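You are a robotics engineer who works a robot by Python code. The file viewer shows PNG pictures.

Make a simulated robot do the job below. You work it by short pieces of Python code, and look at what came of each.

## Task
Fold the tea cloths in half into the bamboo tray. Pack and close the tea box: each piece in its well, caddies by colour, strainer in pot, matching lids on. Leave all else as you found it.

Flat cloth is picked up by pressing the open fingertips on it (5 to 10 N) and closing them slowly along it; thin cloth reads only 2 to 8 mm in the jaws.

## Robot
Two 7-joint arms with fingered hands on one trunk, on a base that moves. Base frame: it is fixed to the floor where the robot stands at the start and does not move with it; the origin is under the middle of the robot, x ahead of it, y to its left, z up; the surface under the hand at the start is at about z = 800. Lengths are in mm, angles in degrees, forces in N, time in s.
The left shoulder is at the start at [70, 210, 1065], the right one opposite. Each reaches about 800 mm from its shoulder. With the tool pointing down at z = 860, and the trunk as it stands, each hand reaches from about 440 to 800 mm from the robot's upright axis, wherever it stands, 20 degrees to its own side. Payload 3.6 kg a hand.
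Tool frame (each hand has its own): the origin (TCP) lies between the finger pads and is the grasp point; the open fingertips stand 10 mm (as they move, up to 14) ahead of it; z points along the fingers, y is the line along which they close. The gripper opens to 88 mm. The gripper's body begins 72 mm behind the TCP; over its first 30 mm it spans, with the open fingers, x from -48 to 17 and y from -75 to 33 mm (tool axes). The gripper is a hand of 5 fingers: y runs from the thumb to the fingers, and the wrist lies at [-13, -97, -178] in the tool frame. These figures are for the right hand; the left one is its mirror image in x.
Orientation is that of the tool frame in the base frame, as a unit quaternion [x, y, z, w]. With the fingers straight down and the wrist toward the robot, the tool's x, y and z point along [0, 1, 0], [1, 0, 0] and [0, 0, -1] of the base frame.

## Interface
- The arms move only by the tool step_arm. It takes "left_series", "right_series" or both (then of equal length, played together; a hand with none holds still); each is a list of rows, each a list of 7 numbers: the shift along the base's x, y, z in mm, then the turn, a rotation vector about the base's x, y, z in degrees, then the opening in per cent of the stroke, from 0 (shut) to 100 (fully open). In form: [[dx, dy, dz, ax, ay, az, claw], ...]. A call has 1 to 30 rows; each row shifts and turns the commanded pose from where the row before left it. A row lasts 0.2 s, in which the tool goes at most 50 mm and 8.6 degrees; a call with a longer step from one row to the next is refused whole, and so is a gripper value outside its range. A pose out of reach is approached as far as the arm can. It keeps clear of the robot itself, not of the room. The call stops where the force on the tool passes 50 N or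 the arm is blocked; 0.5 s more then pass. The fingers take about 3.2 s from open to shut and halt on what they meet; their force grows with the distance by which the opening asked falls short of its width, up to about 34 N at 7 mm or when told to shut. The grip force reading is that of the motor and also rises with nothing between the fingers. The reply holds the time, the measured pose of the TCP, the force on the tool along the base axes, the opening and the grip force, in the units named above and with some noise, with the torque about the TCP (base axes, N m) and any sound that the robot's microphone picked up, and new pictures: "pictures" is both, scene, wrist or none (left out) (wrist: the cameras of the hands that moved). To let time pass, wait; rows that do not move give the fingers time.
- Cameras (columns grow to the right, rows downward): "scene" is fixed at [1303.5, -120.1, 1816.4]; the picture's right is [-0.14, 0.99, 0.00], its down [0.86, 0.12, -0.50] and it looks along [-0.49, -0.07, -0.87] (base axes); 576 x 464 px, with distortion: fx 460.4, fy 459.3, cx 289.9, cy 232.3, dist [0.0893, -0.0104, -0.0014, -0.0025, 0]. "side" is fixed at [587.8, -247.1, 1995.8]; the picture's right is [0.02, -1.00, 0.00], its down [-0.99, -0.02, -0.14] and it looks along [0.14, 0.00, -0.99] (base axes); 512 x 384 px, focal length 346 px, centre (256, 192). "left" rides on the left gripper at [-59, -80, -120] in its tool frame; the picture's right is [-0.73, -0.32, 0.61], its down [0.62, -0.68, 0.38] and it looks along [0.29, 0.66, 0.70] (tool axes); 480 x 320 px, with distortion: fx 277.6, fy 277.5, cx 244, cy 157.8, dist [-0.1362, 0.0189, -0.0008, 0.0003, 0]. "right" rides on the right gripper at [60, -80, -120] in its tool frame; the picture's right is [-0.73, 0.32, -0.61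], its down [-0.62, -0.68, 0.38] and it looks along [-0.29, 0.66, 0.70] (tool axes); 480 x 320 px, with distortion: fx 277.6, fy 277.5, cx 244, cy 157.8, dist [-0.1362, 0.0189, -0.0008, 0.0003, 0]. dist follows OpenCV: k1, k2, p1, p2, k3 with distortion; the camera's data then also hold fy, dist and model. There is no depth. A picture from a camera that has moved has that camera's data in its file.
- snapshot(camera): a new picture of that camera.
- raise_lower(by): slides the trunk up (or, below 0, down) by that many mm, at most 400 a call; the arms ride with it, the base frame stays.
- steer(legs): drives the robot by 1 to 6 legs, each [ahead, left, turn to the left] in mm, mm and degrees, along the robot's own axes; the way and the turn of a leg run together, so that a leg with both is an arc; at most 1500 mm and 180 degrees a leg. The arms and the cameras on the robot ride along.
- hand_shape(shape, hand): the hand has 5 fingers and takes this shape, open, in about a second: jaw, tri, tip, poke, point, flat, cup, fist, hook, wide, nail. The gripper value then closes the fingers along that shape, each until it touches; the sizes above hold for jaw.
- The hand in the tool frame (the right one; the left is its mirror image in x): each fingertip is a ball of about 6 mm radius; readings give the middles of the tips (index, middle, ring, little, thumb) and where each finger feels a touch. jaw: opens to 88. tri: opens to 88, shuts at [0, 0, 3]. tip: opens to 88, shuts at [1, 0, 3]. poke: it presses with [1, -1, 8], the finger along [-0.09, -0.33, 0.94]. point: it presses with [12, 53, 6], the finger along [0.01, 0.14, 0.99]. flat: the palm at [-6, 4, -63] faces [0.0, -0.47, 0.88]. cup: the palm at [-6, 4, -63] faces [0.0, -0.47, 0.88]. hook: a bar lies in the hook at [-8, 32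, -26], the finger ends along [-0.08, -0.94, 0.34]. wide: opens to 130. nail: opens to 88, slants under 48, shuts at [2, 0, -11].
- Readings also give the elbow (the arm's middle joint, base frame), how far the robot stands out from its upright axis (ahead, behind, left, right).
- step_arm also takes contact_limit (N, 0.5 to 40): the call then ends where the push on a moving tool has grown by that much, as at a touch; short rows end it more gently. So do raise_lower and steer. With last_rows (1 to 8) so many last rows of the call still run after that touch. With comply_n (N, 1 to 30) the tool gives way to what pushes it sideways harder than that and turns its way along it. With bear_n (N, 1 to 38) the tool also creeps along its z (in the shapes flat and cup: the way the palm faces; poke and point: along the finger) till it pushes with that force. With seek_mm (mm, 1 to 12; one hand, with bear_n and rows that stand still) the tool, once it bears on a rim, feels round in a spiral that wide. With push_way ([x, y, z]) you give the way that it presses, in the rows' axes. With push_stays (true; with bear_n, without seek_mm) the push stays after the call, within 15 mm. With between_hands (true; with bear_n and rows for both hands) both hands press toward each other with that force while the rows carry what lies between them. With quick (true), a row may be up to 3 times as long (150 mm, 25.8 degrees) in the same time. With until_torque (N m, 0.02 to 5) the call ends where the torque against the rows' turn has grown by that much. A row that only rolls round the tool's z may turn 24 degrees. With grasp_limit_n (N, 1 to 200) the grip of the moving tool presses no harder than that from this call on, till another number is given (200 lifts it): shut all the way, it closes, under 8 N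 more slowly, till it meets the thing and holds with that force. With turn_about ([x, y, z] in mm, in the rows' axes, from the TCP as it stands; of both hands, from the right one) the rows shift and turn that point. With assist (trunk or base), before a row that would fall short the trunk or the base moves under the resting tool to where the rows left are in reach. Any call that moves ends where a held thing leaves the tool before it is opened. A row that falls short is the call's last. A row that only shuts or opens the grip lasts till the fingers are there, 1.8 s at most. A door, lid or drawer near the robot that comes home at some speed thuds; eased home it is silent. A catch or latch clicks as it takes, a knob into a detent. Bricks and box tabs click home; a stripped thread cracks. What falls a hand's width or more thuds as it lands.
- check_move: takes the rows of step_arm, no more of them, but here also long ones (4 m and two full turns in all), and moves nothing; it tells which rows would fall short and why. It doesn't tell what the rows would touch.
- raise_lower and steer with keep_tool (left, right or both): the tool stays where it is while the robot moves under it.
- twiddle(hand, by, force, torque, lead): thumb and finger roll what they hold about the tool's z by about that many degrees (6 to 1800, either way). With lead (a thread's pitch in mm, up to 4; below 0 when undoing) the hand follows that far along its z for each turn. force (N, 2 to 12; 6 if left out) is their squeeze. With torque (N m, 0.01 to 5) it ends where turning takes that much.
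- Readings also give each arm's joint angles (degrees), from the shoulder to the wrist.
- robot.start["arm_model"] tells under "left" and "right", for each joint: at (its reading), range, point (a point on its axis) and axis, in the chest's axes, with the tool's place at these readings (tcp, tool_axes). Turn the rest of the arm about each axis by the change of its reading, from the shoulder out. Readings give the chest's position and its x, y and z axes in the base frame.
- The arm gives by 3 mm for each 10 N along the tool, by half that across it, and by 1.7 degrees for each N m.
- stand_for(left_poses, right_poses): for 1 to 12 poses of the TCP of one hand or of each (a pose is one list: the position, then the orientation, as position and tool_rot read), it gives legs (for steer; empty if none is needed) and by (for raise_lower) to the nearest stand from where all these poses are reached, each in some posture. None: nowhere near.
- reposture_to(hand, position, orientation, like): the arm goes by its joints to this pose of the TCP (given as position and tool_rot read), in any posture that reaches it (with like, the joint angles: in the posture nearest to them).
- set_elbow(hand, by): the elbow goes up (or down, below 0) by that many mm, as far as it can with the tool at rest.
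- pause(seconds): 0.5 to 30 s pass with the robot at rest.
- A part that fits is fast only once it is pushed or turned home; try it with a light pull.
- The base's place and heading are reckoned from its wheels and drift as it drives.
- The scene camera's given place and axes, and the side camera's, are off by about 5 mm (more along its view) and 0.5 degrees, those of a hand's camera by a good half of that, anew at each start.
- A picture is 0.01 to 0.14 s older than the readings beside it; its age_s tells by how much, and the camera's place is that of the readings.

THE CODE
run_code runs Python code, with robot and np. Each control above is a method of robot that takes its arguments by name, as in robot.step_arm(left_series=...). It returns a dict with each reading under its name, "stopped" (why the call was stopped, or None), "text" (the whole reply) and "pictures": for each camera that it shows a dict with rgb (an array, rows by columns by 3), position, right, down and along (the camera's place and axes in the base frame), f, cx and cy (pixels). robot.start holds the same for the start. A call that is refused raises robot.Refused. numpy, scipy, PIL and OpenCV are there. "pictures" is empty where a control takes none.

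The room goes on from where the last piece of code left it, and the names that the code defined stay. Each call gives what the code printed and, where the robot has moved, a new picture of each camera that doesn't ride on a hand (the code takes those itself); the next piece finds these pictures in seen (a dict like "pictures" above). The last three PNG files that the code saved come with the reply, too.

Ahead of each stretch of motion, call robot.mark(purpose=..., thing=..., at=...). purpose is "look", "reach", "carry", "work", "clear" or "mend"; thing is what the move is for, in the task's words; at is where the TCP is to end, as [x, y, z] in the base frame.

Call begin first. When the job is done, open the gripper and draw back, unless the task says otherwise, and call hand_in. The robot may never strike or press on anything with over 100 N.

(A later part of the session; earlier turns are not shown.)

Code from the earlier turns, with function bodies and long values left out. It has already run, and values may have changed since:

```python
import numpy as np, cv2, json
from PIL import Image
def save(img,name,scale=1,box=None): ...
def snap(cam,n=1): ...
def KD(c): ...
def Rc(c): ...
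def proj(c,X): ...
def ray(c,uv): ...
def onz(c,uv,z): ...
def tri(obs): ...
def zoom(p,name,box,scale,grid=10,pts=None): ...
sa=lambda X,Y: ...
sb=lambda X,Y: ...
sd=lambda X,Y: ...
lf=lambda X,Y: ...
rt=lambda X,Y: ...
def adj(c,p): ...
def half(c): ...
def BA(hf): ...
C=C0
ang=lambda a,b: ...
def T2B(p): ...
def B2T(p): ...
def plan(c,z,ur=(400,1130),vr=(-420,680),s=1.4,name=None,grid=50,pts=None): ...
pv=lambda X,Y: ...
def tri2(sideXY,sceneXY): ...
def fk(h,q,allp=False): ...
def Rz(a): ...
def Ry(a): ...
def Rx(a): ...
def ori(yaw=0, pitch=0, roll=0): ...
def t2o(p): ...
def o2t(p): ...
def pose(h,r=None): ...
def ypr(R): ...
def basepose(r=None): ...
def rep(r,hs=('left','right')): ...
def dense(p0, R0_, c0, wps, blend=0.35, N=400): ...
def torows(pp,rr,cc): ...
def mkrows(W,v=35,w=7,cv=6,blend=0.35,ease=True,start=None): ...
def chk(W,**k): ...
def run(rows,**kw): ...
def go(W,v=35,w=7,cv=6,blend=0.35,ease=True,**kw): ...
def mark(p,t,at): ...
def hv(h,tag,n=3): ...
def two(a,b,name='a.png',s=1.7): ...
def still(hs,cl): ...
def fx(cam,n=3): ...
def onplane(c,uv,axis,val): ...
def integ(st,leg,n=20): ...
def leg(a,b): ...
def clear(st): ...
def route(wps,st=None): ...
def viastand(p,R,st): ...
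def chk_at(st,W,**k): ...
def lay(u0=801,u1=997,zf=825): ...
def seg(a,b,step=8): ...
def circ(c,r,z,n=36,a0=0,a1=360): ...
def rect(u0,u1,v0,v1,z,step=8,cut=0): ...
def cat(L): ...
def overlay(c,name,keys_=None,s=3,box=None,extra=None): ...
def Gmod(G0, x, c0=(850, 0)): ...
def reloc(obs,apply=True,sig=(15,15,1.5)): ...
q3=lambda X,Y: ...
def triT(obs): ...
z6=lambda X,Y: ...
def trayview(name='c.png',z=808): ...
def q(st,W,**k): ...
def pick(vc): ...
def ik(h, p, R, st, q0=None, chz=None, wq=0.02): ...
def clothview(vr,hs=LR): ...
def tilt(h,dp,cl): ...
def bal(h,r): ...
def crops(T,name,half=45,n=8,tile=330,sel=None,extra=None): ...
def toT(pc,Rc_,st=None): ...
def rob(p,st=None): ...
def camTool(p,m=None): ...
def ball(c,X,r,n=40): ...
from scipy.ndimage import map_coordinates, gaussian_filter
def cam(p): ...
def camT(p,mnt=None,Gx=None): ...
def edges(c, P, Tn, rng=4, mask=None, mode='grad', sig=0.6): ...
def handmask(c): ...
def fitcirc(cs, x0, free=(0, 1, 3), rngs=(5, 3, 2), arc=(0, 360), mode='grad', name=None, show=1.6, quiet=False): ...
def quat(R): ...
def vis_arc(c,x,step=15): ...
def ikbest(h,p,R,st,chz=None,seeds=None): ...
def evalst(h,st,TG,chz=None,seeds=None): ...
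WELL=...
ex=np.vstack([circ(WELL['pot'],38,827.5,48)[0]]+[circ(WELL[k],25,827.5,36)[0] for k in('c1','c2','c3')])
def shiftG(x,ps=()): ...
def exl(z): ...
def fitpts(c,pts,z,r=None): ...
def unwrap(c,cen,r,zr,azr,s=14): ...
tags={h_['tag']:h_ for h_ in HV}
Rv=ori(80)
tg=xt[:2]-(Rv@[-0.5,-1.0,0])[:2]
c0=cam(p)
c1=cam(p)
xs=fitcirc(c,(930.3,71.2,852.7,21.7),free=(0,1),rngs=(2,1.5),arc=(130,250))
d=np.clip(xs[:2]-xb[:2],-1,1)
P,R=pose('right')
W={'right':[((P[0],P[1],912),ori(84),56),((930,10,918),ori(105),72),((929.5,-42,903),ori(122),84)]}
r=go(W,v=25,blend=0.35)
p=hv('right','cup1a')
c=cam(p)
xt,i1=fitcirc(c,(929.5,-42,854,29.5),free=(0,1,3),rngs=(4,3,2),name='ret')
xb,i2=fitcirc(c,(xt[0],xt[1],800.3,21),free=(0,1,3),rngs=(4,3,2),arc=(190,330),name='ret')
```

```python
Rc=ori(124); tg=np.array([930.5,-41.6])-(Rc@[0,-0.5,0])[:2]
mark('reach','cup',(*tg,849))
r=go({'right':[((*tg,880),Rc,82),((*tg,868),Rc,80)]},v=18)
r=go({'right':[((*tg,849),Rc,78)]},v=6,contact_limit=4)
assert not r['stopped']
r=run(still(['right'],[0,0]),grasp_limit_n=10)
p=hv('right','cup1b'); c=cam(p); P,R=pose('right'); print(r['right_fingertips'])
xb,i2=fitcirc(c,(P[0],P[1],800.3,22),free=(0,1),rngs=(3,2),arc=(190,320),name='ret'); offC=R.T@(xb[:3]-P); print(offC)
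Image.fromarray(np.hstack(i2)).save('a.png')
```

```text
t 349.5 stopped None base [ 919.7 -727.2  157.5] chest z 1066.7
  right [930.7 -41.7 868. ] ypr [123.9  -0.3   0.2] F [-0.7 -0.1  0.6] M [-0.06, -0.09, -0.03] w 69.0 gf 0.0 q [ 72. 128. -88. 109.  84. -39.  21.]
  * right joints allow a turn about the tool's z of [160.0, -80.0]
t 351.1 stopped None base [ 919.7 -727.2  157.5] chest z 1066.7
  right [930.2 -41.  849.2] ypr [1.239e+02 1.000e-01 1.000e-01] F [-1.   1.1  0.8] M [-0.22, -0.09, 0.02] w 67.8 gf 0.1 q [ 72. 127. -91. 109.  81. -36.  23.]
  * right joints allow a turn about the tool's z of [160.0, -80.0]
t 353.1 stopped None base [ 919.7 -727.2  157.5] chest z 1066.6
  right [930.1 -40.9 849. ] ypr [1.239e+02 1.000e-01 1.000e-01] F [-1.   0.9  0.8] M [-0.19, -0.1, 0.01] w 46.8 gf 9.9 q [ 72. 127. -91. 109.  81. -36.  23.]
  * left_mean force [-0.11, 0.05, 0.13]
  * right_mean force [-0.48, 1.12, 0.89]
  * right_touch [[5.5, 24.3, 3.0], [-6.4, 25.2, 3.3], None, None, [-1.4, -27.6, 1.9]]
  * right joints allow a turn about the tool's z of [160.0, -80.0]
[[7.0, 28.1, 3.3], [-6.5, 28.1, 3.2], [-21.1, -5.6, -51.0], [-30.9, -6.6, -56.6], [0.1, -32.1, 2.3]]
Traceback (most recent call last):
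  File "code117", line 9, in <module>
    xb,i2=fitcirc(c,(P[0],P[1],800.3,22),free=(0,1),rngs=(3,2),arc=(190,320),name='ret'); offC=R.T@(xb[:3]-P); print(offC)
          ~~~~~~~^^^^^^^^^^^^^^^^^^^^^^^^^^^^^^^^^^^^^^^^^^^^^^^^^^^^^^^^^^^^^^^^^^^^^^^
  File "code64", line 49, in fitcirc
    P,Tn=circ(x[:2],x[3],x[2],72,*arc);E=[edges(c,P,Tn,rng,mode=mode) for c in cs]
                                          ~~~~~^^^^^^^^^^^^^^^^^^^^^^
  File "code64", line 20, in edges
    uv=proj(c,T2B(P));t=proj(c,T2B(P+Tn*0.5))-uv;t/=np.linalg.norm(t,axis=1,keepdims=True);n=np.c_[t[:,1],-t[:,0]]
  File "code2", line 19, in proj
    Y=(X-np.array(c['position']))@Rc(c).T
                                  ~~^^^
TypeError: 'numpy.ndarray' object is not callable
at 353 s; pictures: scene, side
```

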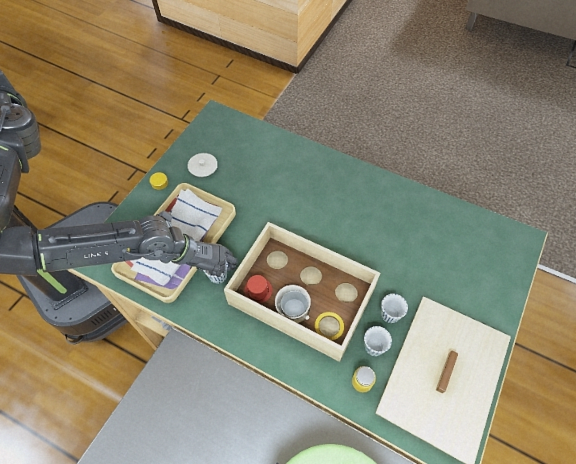

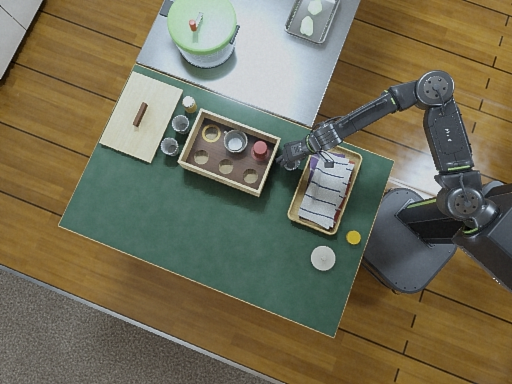

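```python
Rcup=ori(124)
def Rc(c): return np.array([c['right'],c['down'],c['along']],float)
print(proj(C['scene'],T2B((838,162,827.5))))
xb,i2=fitcirc(c,(P[0],P[1],800.3,22),free=(0,1),rngs=(3,2),arc=(190,320),name='ret'); offC=R.T@(xb[:3]-P); print(offC)
assert np.linalg.norm(offC[:2])<4
Rw=ori(125); tg=WELL['c1']-(Rw@offC)[:2]
mark('carry','cup',(*tg,857))
W={'right':[((P[0],P[1]-2,948),Rcup,0),((885,15,958),Rw,0),((*tg,950),Rw,0),((*tg,902),Rw,0)]}
r=go(W,v=28,blend=0.3)
p=hv('right','cup1c'); c=cam(p); P,R=pose('right'); f=P+R@offC
x4,i4=fitcirc(c,(*f,22),free=(0,1),rngs=(3,2),arc=(190,320),name='ret'); print('foot now',x4,R.T@(x4[:3]-P))
Image.fromarray(np.hstack(i2+i4)).save('a.png'); overlay(c,'c.png',['boxtop','wR','wY'],extra=ex)
```

```text
[[310.56523999 275.12801642]]
circle [931.9 -40.3 800.3  22. ] n 71 med 0.16
[-1.95262472 -0.56786949 48.69552344]
t 356.2 stopped None base [ 919.7 -727.2  157.5] chest z 1065.8
  right [836.4  70.9 901.1] ypr [ 1.252e+02  1.000e-01 -2.000e-01] F [-0.6  0.5 -0.3] M [-0.1, -0.07, 0.0] w 46.2 gf 10.0 q [ 62. 102. -67.  78.  90. -50.  11.]
  * right_touch [[6.4, 24.9, 2.8], [-6.3, 24.7, 3.0], None, None, [-1.0, -27.4, 1.8]]
  * right joints allow a turn about the tool's z of [50.0, -50.0]
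circle [838.6  72.  852.4  22. ] n 69 med 0.26
foot now [838.578877    71.96810496 852.41239331  22.        ] [-2.20497155 -0.49104222 48.69670277]
at 356 s; pictures: scene, side, a.png, c.png
```

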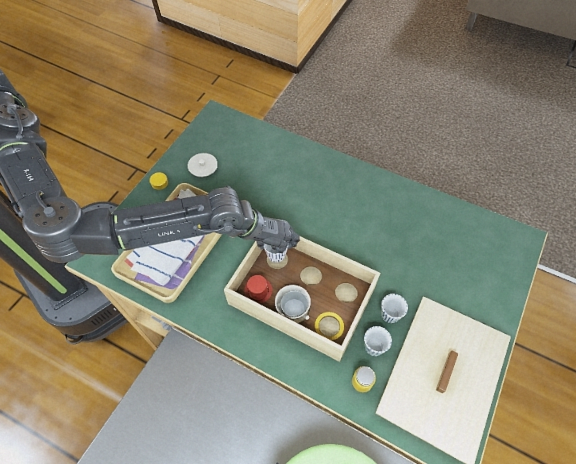

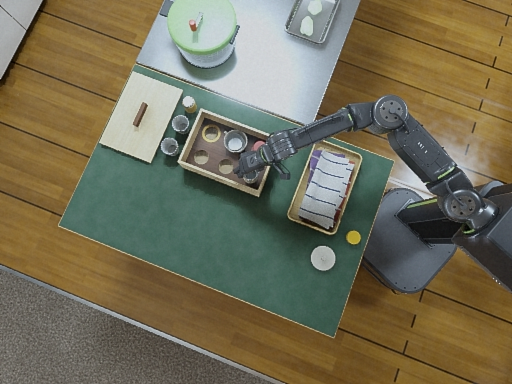

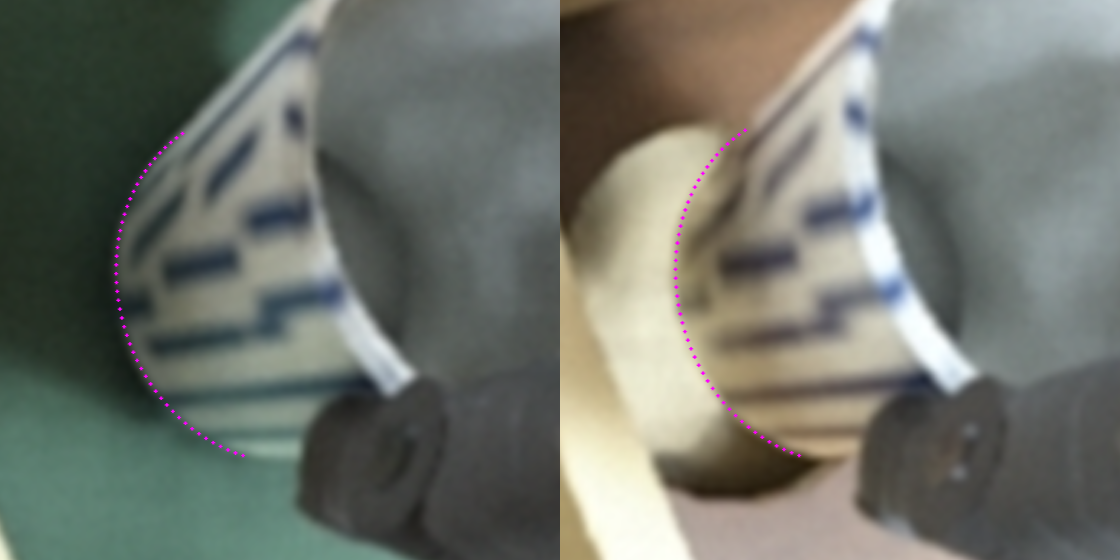

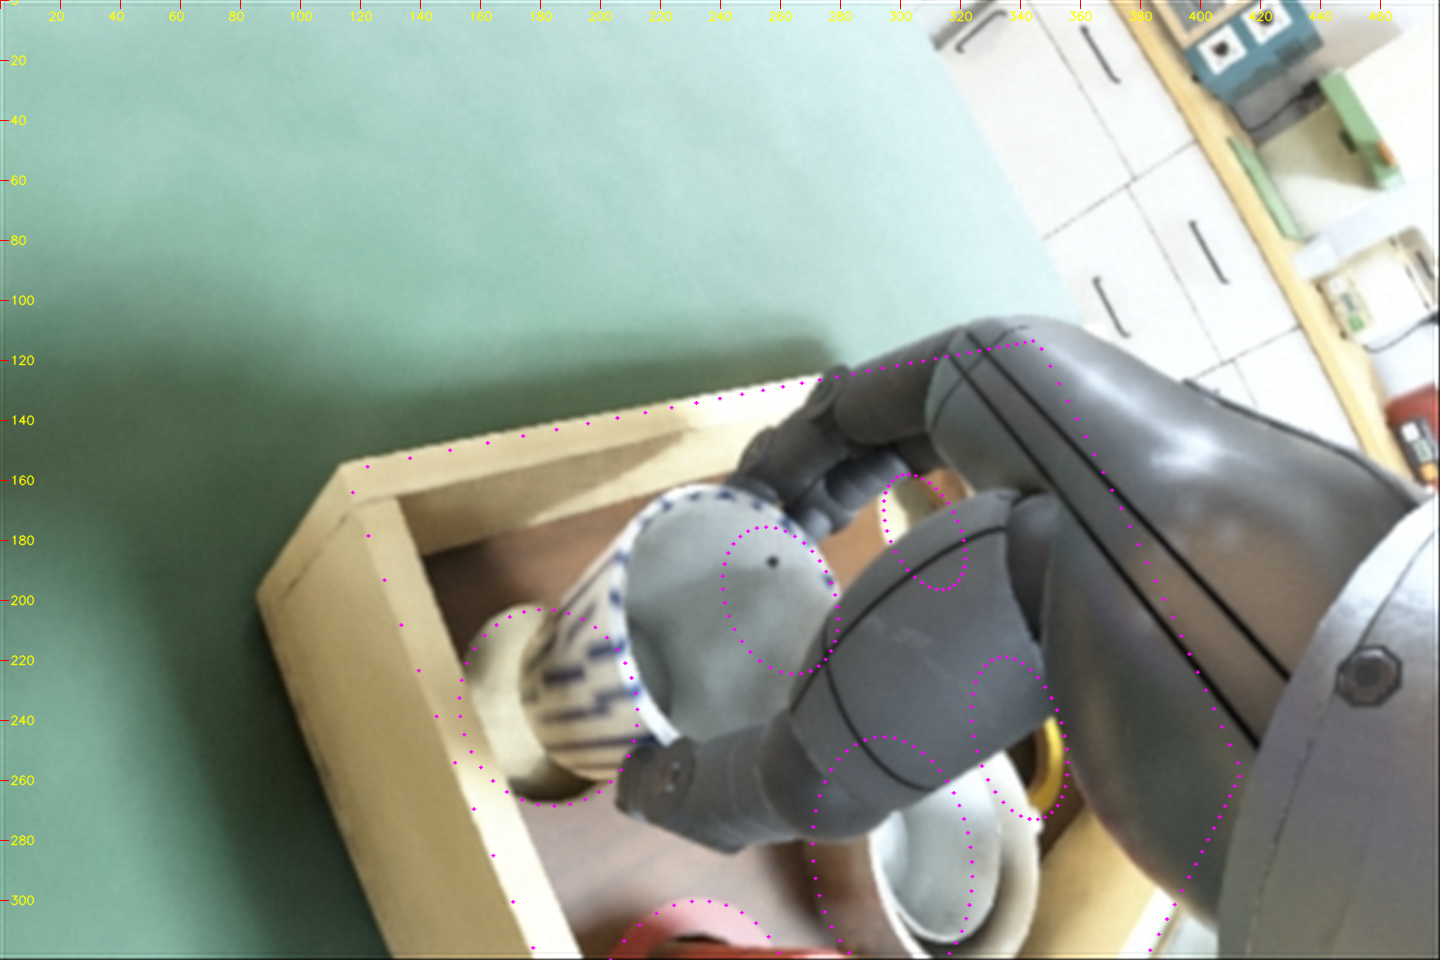

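```python
tg=P[:2]+np.array([-0.8,-1.2])
mark('carry','cup',(*tg,857))
r=go({'right':[((*tg,890),Rw,0),((*tg,852),Rw,0)]},v=5,contact_limit=4)
p=hv('right','cup1d'); zoom(cam(p),'c.png',(100,100,340,320),4,20)
```

```text
t 359.4 stopped stopped in row 12 (right hand): the force on the tool changed by as much as was asked; the commanded pose now lies on the row's line, as far along as the tool got base [ 919.7 -727.2  157.5] chest z 1065.7
  right [835.3  69.  856.2] ypr [ 1.247e+02  1.000e-01 -2.000e-01] F [-0.4  0.7  1.3] M [-0.06, -0.04, 0.01] w 46.1 gf 9.3 q [ 59. 102. -73.  78.  90. -42.  14.]
  * right_touch [[5.5, 24.7, 3.4], [-5.9, 25.2, 2.6], None, None, [-2.4, -27.9, 2.2]]
  * right joints allow a turn about the tool's z of [60.0, -60.0]
  * stopped in row 12 (right hand) the force on the tool changed by as much as was asked; the commanded pose now lies on the row's line, as far along as the tool got
at 359 s; pictures: scene, side, c.png
```

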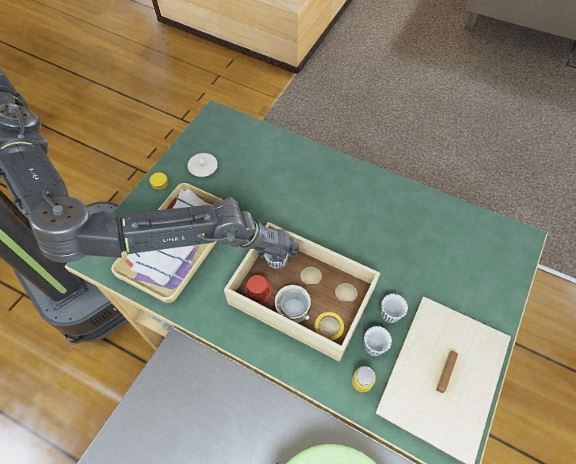

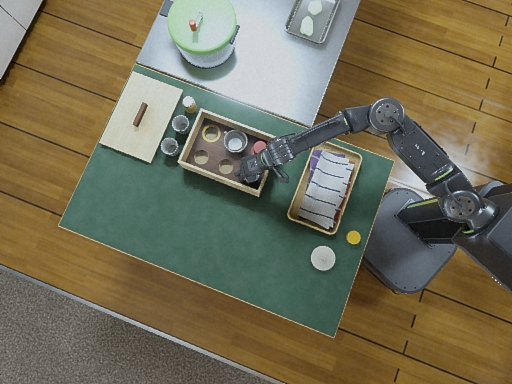

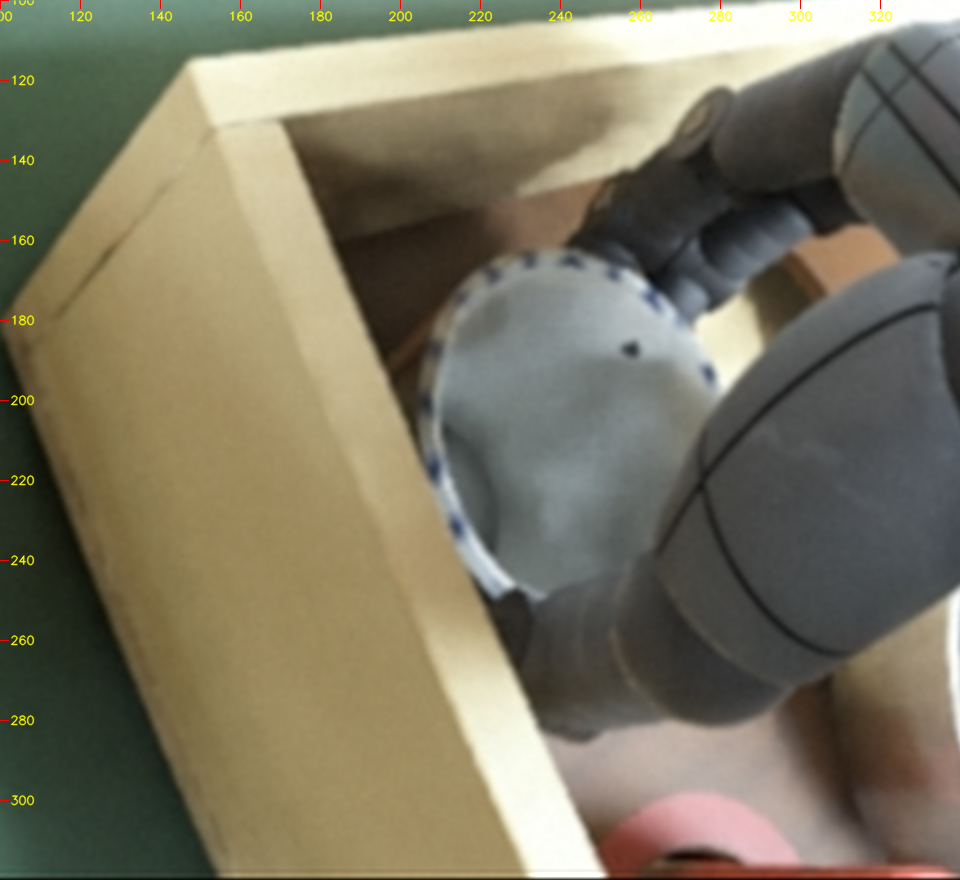

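```python
P,R=pose('right')
mark('clear','cup',(P[0],P[1],912))
r=run(still(['right'],[72]))
mark('reach','pot lid',(668,-260,817))
W={'right':[((P[0],P[1],915),Rw,72),((790,-20,925),ori(130),62),((690,-215,900),ori(145),48),((669,-259,868),ori(148),42)]}
rr=chk({'right':W['right']+[((669,-259,816),ori(148),36)]},v=35)
if 'every row is in reach' in rr['text']:
    r=go(W,v=35,blend=0.35)
    p=hv('right','potlid0'); c=cam(p)
    xl,i1=fitcirc(c,(669,-259,807,41),free=(0,1,3),rngs=(6,3,2),name='ret')
    Image.fromarray(np.hstack(i1)).save('a.png'); zoom(c,'c.png',(100,140,300,320),6,10)
```

```text
t 361.0 stopped None base [ 919.7 -727.2  157.5] chest z 1065.8
  right [835.3  69.1 856. ] ypr [ 1.247e+02  1.000e-01 -2.000e-01] F [-0.3  0.6  0.4] M [-0.11, -0.03, 0.02] w 62.6 gf 0.1 q [ 59. 102. -73.  78.  90. -42.  14.]
  * left_mean force [0.05, -0.04, 0.1]
  * right_mean force [-0.06, 0.63, 0.57]
  * right joints allow a turn about the tool's z of [60.0, -60.0]
16 rows: every row is in reach
right fingertips at the last pose, as now bent (base frame): [[510.0, -476.0, 813.0], [522.0, -467.0, 812.0], [560.0, -492.0, 863.0], [568.0, -488.0, 869.0], [564.0, -532.0, 814.0]]
t 364.5 stopped None base [ 919.7 -727.2  157.5] chest z 1065.0
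  right [ 668.9 -259.3  867.7] ypr [1.482e+02 1.000e-01 3.000e-01] F [-0.7  0.5  0.3] M [-0.09, -0.06, 0.02] w 37.2 gf 0.1 q [ 56.  92. -61. 138.  55. -66.  63.]
  * right joints allow a turn about the tool's z of [10.0, -100.0]
circle [ 666.3 -259.9  807.    40.9] n 63 med 0.06
at 365 s; pictures: scene, side, a.png, c.png
```

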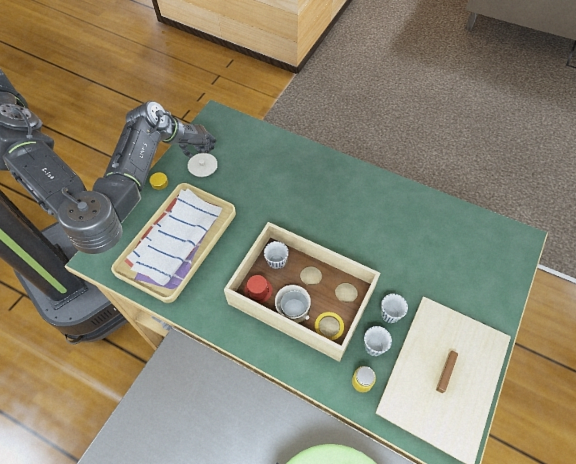

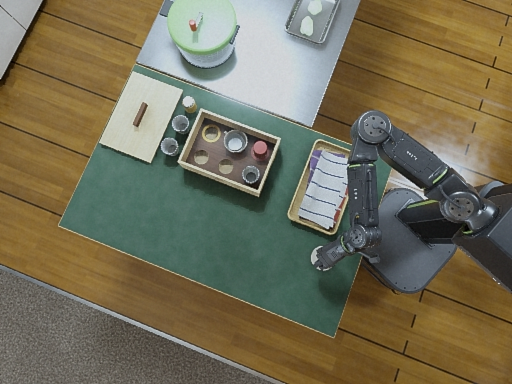

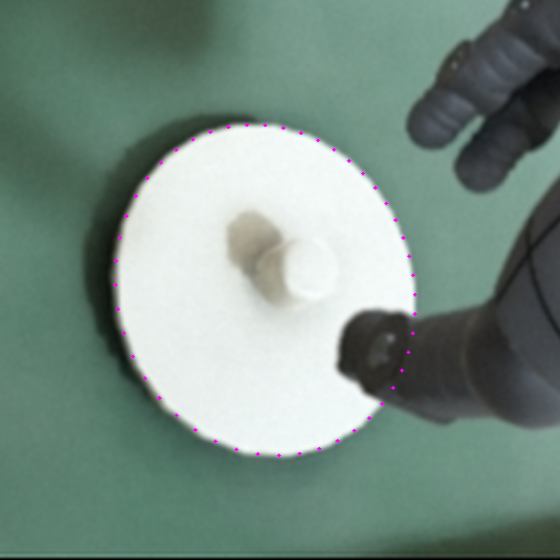

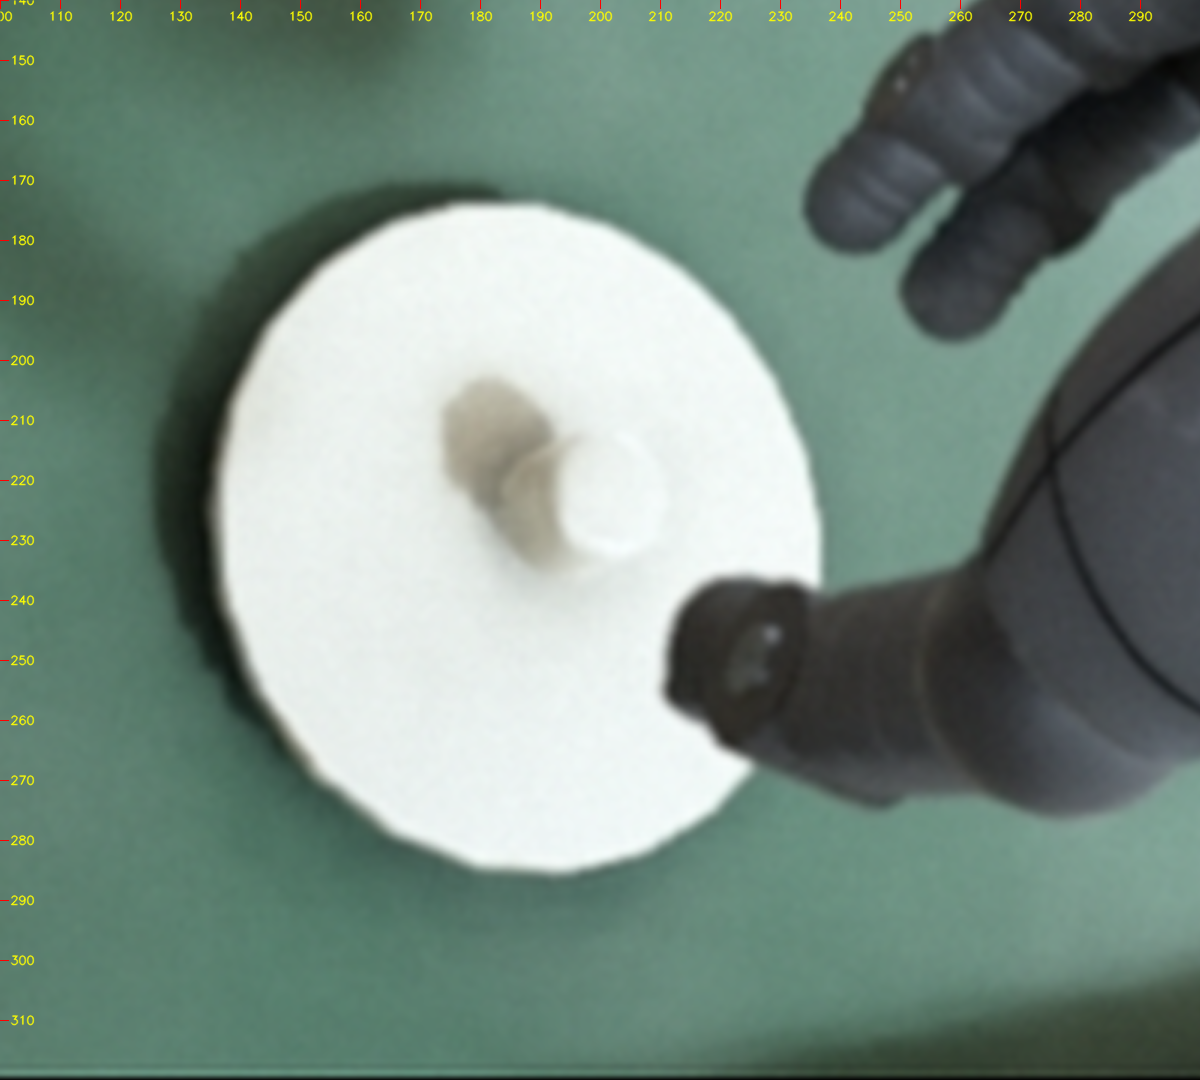

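```python
for zd in (805,807,809,811):
    xl=fitcirc(c,(666.3,-259.9,zd,41),free=(0,1,3),rngs=(4,2),quiet=True)
    out=[]
    for uv in [(202,222.2),(192.3,225.3)]:
        best=min((np.linalg.norm(onplane(c,np.array([uv]),2,z)[0,:2]-xl[:2]),z) for z in np.arange(805,845,0.25)); out.append(np.round(best,1))
    print(zd,xl.round(1),out)
crops(np.array([667,-260,815.]),'a.png',half=55,n=10)
```

```text
805 [ 665.9 -258.8  805.    41.4] [array([3.000e-01, 8.205e+02]), array([4.000e-01, 8.065e+02])]
807 [ 666.3 -259.8  807.    41. ] [array([3.000e-01, 8.222e+02]), array([4.000e-01, 8.085e+02])]
809 [ 666.7 -260.9  809.    40.5] [array([4.00e-01, 8.24e+02]), array([4.000e-01, 8.105e+02])]
811 [ 667.2 -262.   811.    40. ] [array([3.00e-01, 8.26e+02]), array([4.000e-01, 8.125e+02])]
at 365 s; pictures: a.png
```

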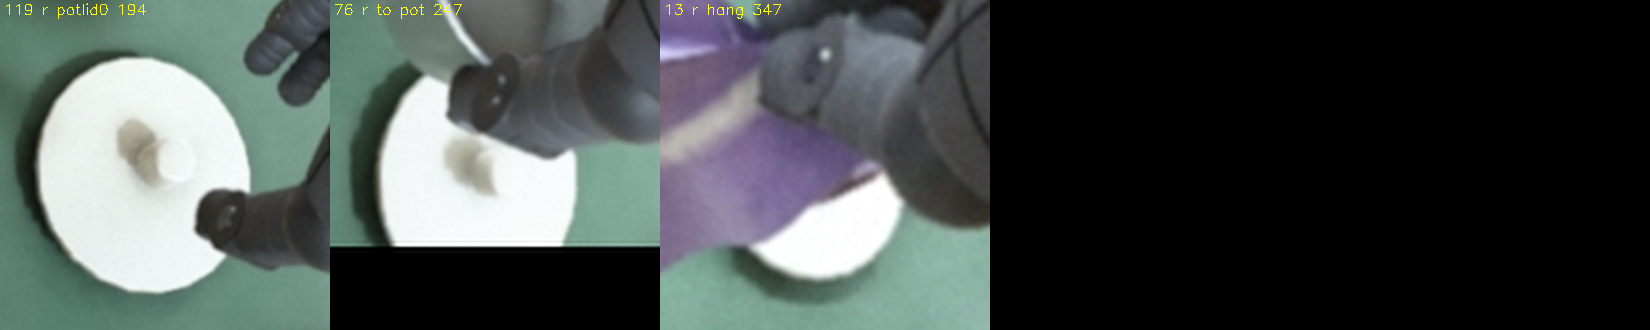

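```python
c0=c; Rk=ori(148)
mark('reach','pot lid',(666.8,-261,821))
r=go({'right':[((666.8,-261,840),Rk,32)]},v=12)
p=hv('right','potlid1'); c=cam(p)
xl,i1=fitcirc([c0,c],(666.7,-260.9,809,40.5),free=(0,1,2,3),rngs=(4,3,2),name='ret')
Image.fromarray(np.hstack(i1)).save('a.png'); zoom(c,'c.png',(120,140,300,300),6,10)
```

```text
t 365.7 stopped None base [ 919.7 -727.2  157.5] chest z 1065.0
  right [ 666.5 -260.8  840.4] ypr [ 1.482e+02 -1.000e-01 -1.000e-01] F [-0.8  0.2 -0.1] M [-0.05, -0.08, 0.01] w 28.7 gf 0.1 q [ 52.  90. -63. 137.  49. -64.  66.]
  * right joints allow a turn about the tool's z of [10.0, -110.0]
circle [ 667.8 -262.9  813.    39.5] n 113 med 0.25
at 366 s; pictures: scene, side, a.png, c.png
```

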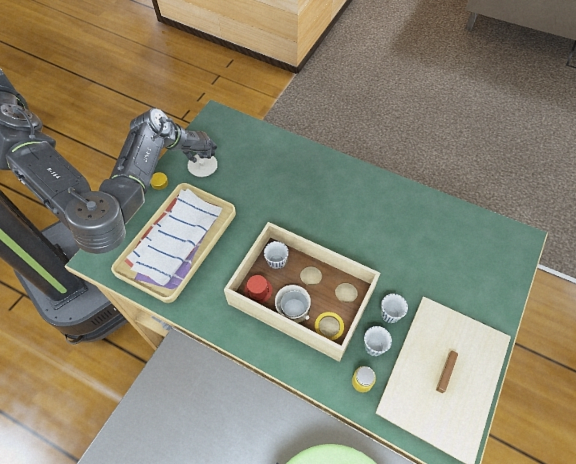

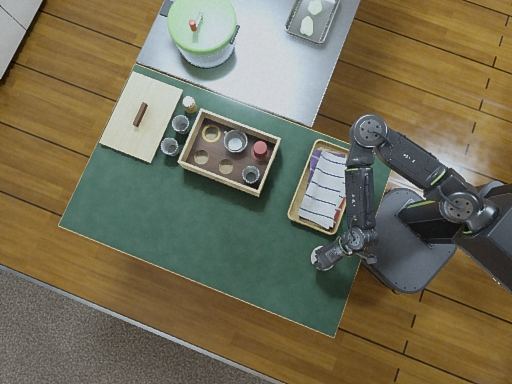

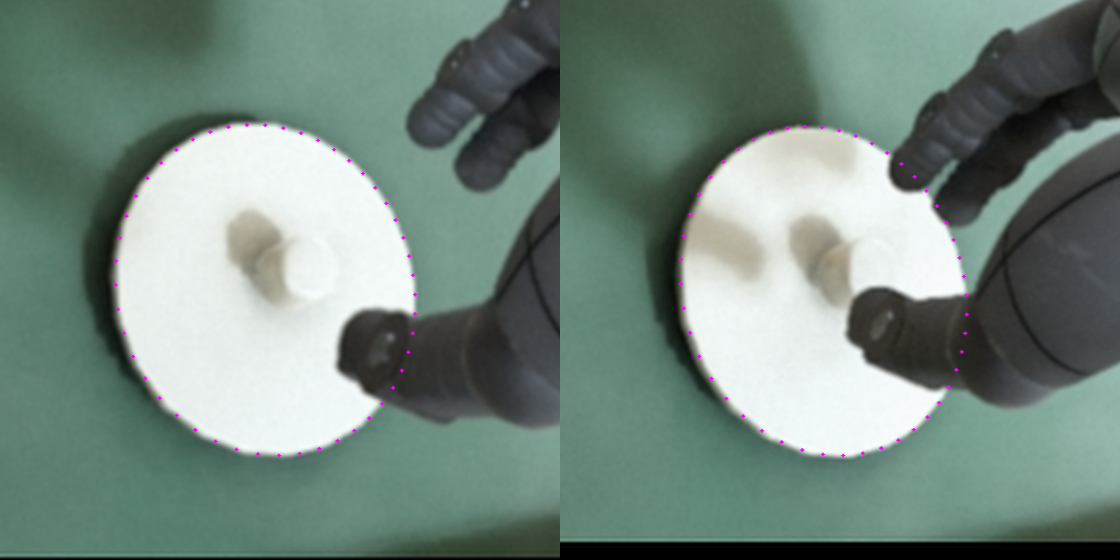

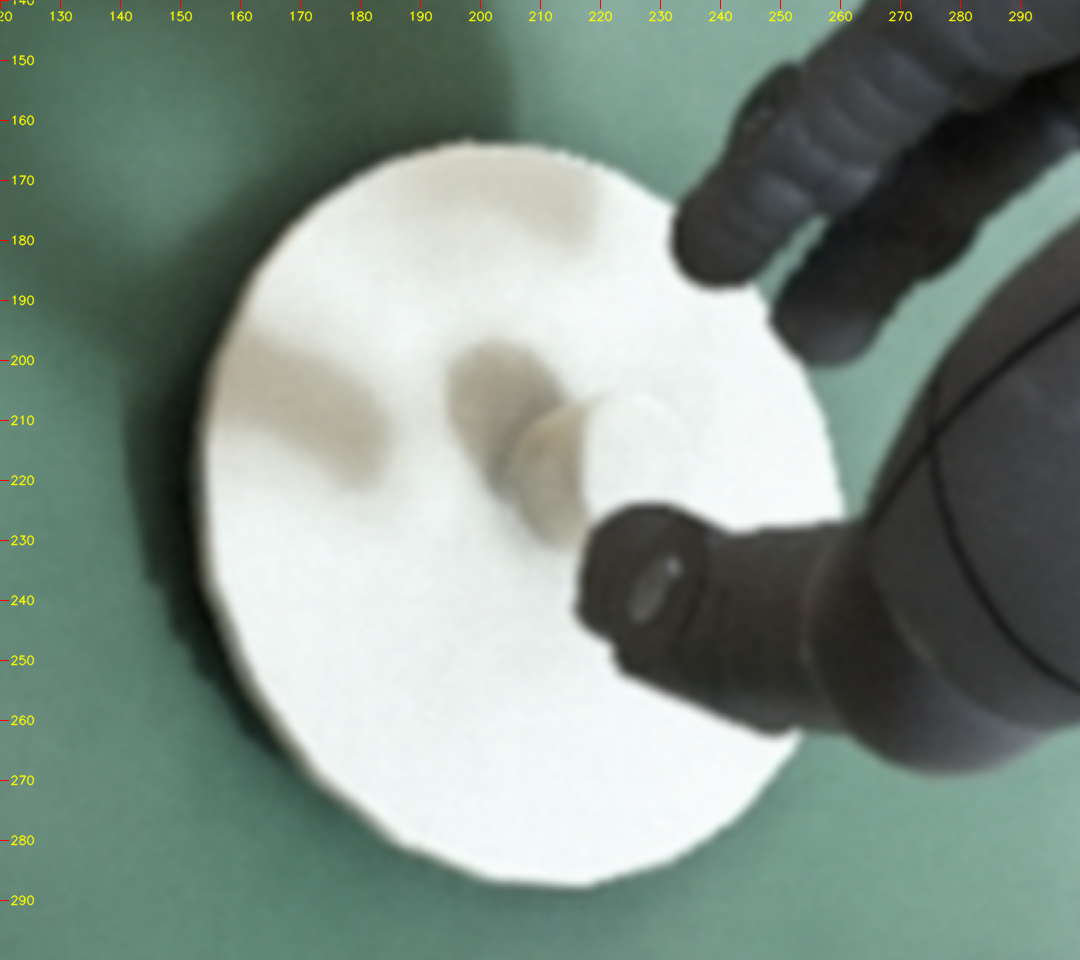

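```python
tg=np.array([667.7,-262.7])-(Rk@[0,-1.2,0])[:2]
mark('reach','pot lid',(*tg,824.5))
r=go({'right':[((*tg,836),Rk,32),((*tg,824.3),Rk,32)]},v=4,contact_limit=3)
r=run(still(['right'],[0,0]),grasp_limit_n=14)
p=hv('right','potlid2'); c=cam(p); P,R=pose('right'); print(r['right_fingertips'])
xl,i1=fitcirc(c,(*(tg+(Rk@[0,-2,0])[:2]),813,39.5),free=(0,1),rngs=(4,3,2),name='ret'); offK=R.T@(xl[:3]-P); print(offK)
Image.fromarray(np.hstack(i1)).save('a.png')
```

```text
t 367.8 stopped None base [ 919.7 -727.2  157.5] chest z 1065.0
  right [ 665.8 -262.1  824.4] ypr [ 1.477e+02 -3.000e-01 -1.000e-01] F [0.1 0.4 0.1] M [-0.04, 0.0, 0.04] w 28.1 gf 0.0 q [ 51.  90. -65. 136.  45. -63.  68.]
  * right joints allow a turn about the tool's z of [20.0, -110.0]
t 369.8 stopped None base [ 919.7 -727.2  157.5] chest z 1065.0
  right [ 666.7 -262.2  823.7] ypr [ 1.477e+02 -3.000e-01 -1.000e-01] F [-0.3  0.3 -0.4] M [-0.05, -0.01, 0.03] w 9.9 gf 11.5 q [ 50.  90. -65. 136.  45. -63.  68.]
  * left_mean force [0.04, 0.02, 0.12]
  * right_mean force [-0.43, 0.56, 0.02]
  * right_touch [[3.7, 5.8, 2.8], [-5.8, 9.1, 3.2], None, None, [-0.1, -4.4, 0.5]]
  * right joints allow a turn about the tool's z of [20.0, -110.0]
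[[7.7, 7.1, 3.1], [-8.1, 12.1, 2.9], [-20.8, -5.9, -51.5], [-29.6, -7.2, -56.9], [-0.2, -9.8, 1.8]]
circle [ 668.  -262.9  813.    39.5] n 46 med 0.41
[-0.07625771 -1.43374276 10.70763582]
at 370 s; pictures: scene, side, a.png
```

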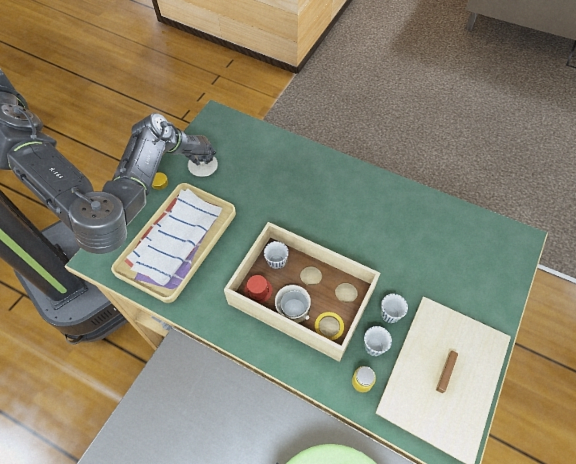

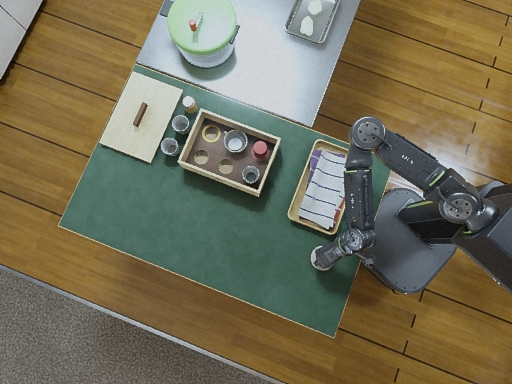

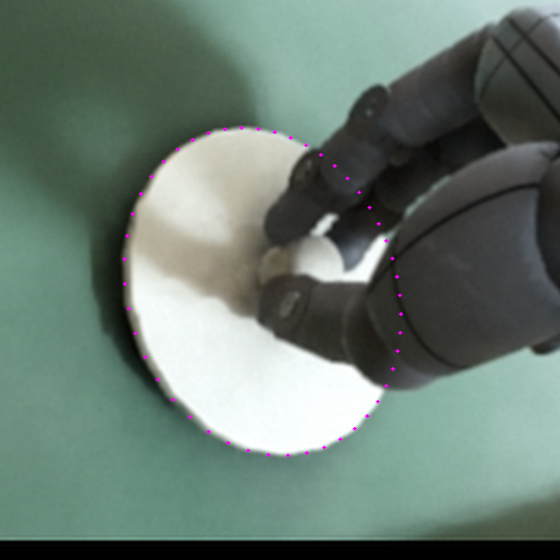

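```python
Rw=ori(105); tg=np.array([928.8,162.2])-(Rw@offK)[:2]
mark('carry','pot lid',(*tg,873))
W={'right':[((P[0],P[1],865),Rk,0),((720,-180,925),ori(140),0),((tg[0]-25,tg[1]-50,935),ori(108),0),((*tg,928),Rw,0),((*tg,906),Rw,0)]}
chk(W,v=32,blend=0.35)
r=go(W,v=32,blend=0.35)
p=hv('right','potlid3'); c=cam(p); P,R=pose('right'); f=P+R@offK
xl,i1=fitcirc(c,(*f,39.5),free=(0,1),rngs=(4,3,2),name='ret'); print(R.T@(xl[:3]-P))
xp,i2=fitcirc(c,(928.8,162.2,858.7,39.5),free=(0,1),rngs=(3,2),arc=(160,320),name='ret')
Image.fromarray(np.hstack(i1+i2)).save('a.png'); overlay(c,'c.png',['boxtop','wR','wY'],extra=ex)
```

```text
20 rows: every row is in reach
right fingertips at the last pose, as now bent (base frame): [[922.0, -185.0, 903.0], [938.0, -183.0, 903.0], [950.0, -202.0, 958.0], [959.0, -204.0, 963.0], [928.0, -204.0, 904.0]]
t 375.5 stopped None base [ 919.7 -727.2  157.5] chest z 1066.2
  right [927.8 164.1 905.8] ypr [ 1.053e+02  2.000e-01 -1.000e-01] F [-0.2  0.  -0.7] M [0.0, -0.02, -0.01] w 10.4 gf 14.2 q [ 60.  92. -58.  44.  85. -55.   5.]
  * right_touch [[5.0, 5.6, 3.4], [-5.1, 8.6, 3.1], None, None, [-0.4, -5.1, 2.7]]
  * right joints allow a turn about the tool's z of [60.0, -20.0]
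circle [927.9 163.  895.1  39.5] n 46 med 0.25
[ 0.1856193  -1.17668217 10.70820553]
circle [927.8 161.3 858.7  39.5] n 68 med 0.41
at 375 s; pictures: scene, side, a.png, c.png
```

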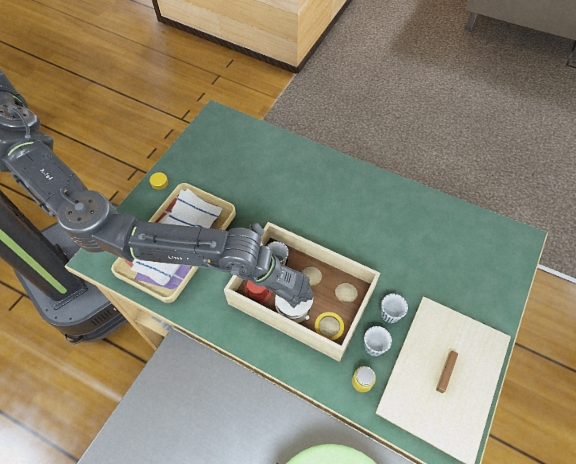

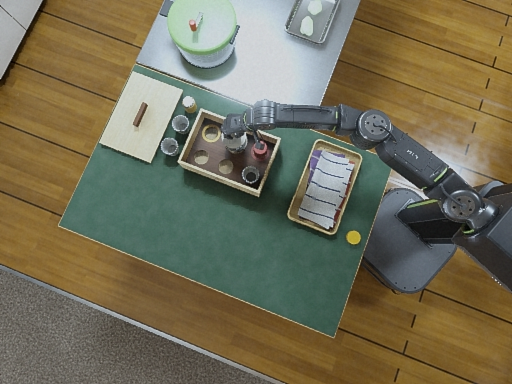

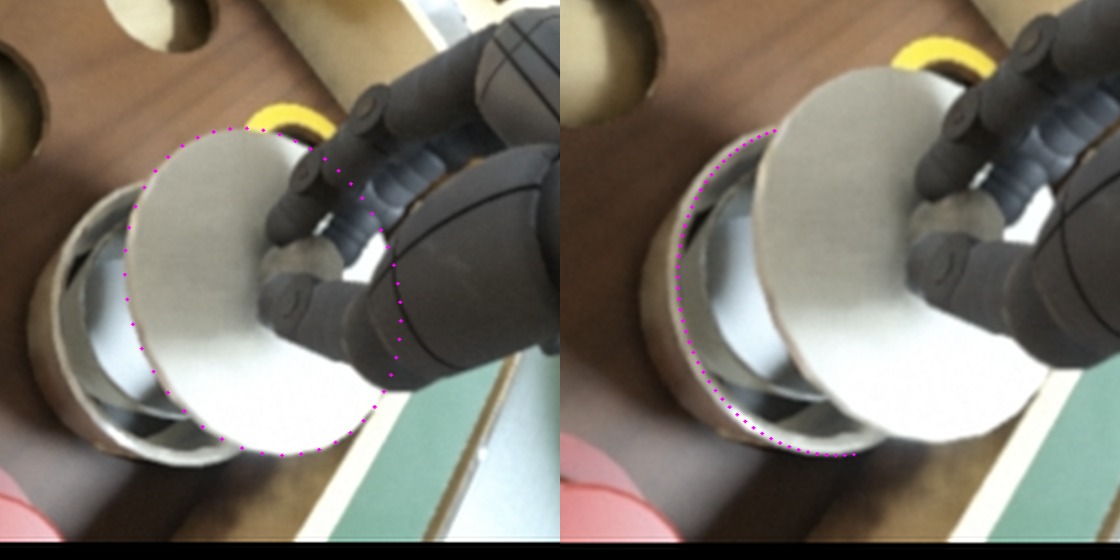

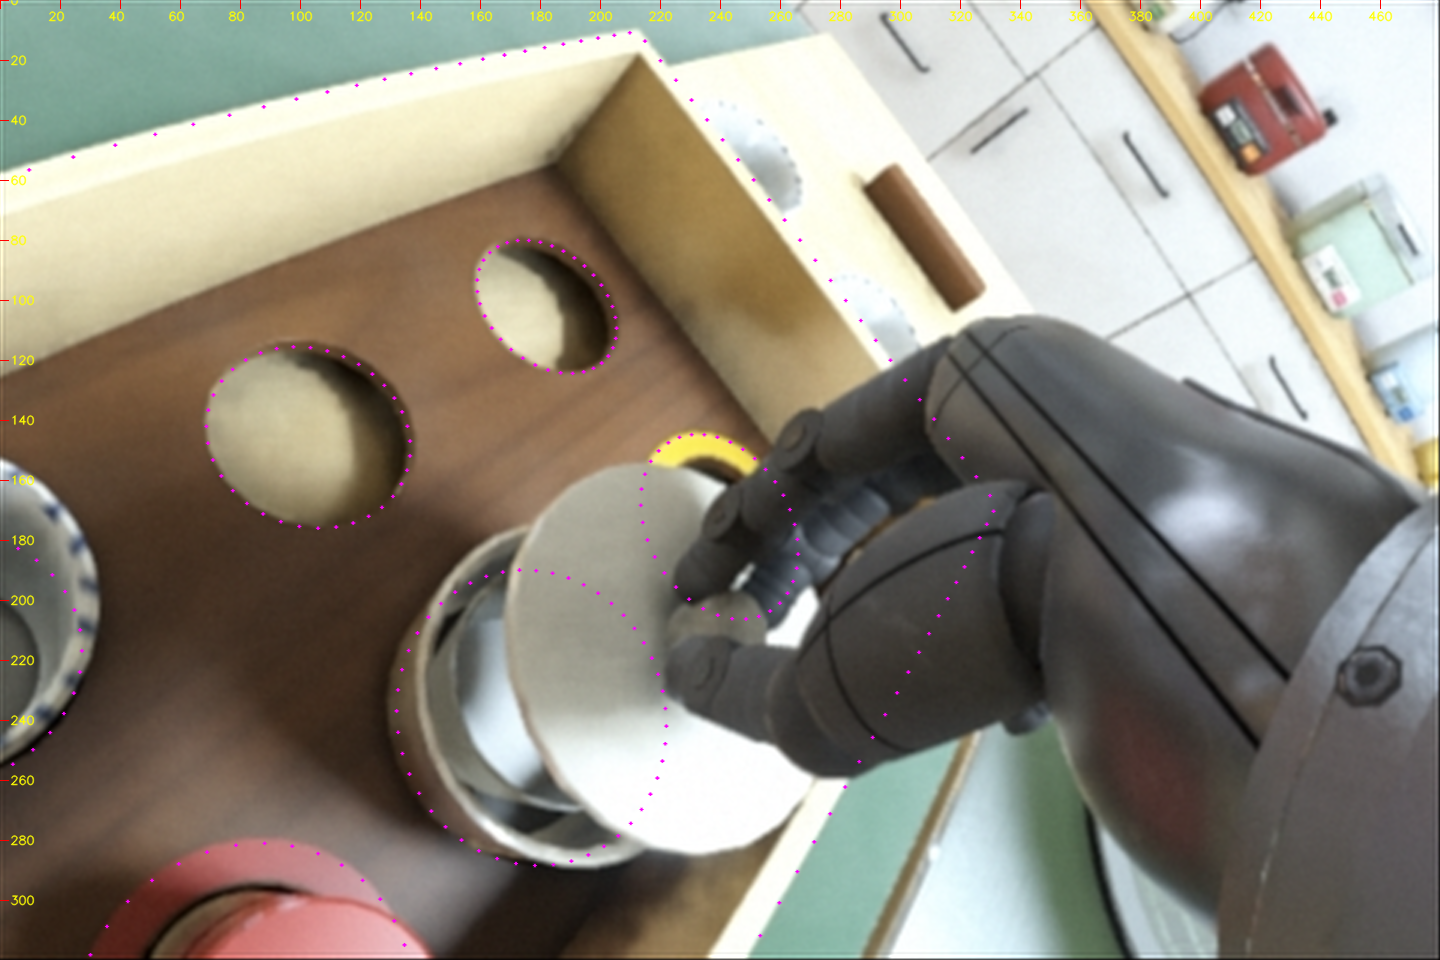

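```python
def ringscore(c,cen,z,r0,r1,arc):
    az=np.radians(np.linspace(*arc,80)); g=c['rgb'].astype(float).mean(2)
    def samp(r):
        X=np.c_[cen[0]+r*np.cos(az),cen[1]+r*np.sin(az),np.full(80,z)]; uv=proj(c,T2B(X)); return np.log(map_coordinates(g,[uv[:,1],uv[:,0]],order=1)+10)
    m=(r0+r1)/2; return (samp(m)-0.5*samp(r0-1)-0.5*samp(r1+1)).mean()
best=max((ringscore(c,(u,v),858.7,rm-1.5,rm+1.5,(150,325)),u,v,rm) for u in np.arange(924,932,0.5) for v in np.arange(157,166,0.5) for rm in (36.5,37,37.5,38,38.5)); print(best)
_,u,v,rm=best
pts=np.vstack([circ((u,v),rm+1.5,858.7,60)[0],circ((u,v),rm-1.5,858.7,60)[0]])
c2=cam(tags['redcad0'])
Image.fromarray(np.hstack([cv2.resize(zoom(c,None,(120,160,260,300),6,10,proj(c,T2B(pts))),(840,840)),cv2.resize(zoom(c2,None,(0,70,140,210),6,10,proj(c2,T2B(pts))),(840,840))])).save('a.png')
```

```text
(np.float64(0.7569263579956441), np.float64(925.5), np.float64(159.5), 38)
at 375 s; pictures: a.png
```

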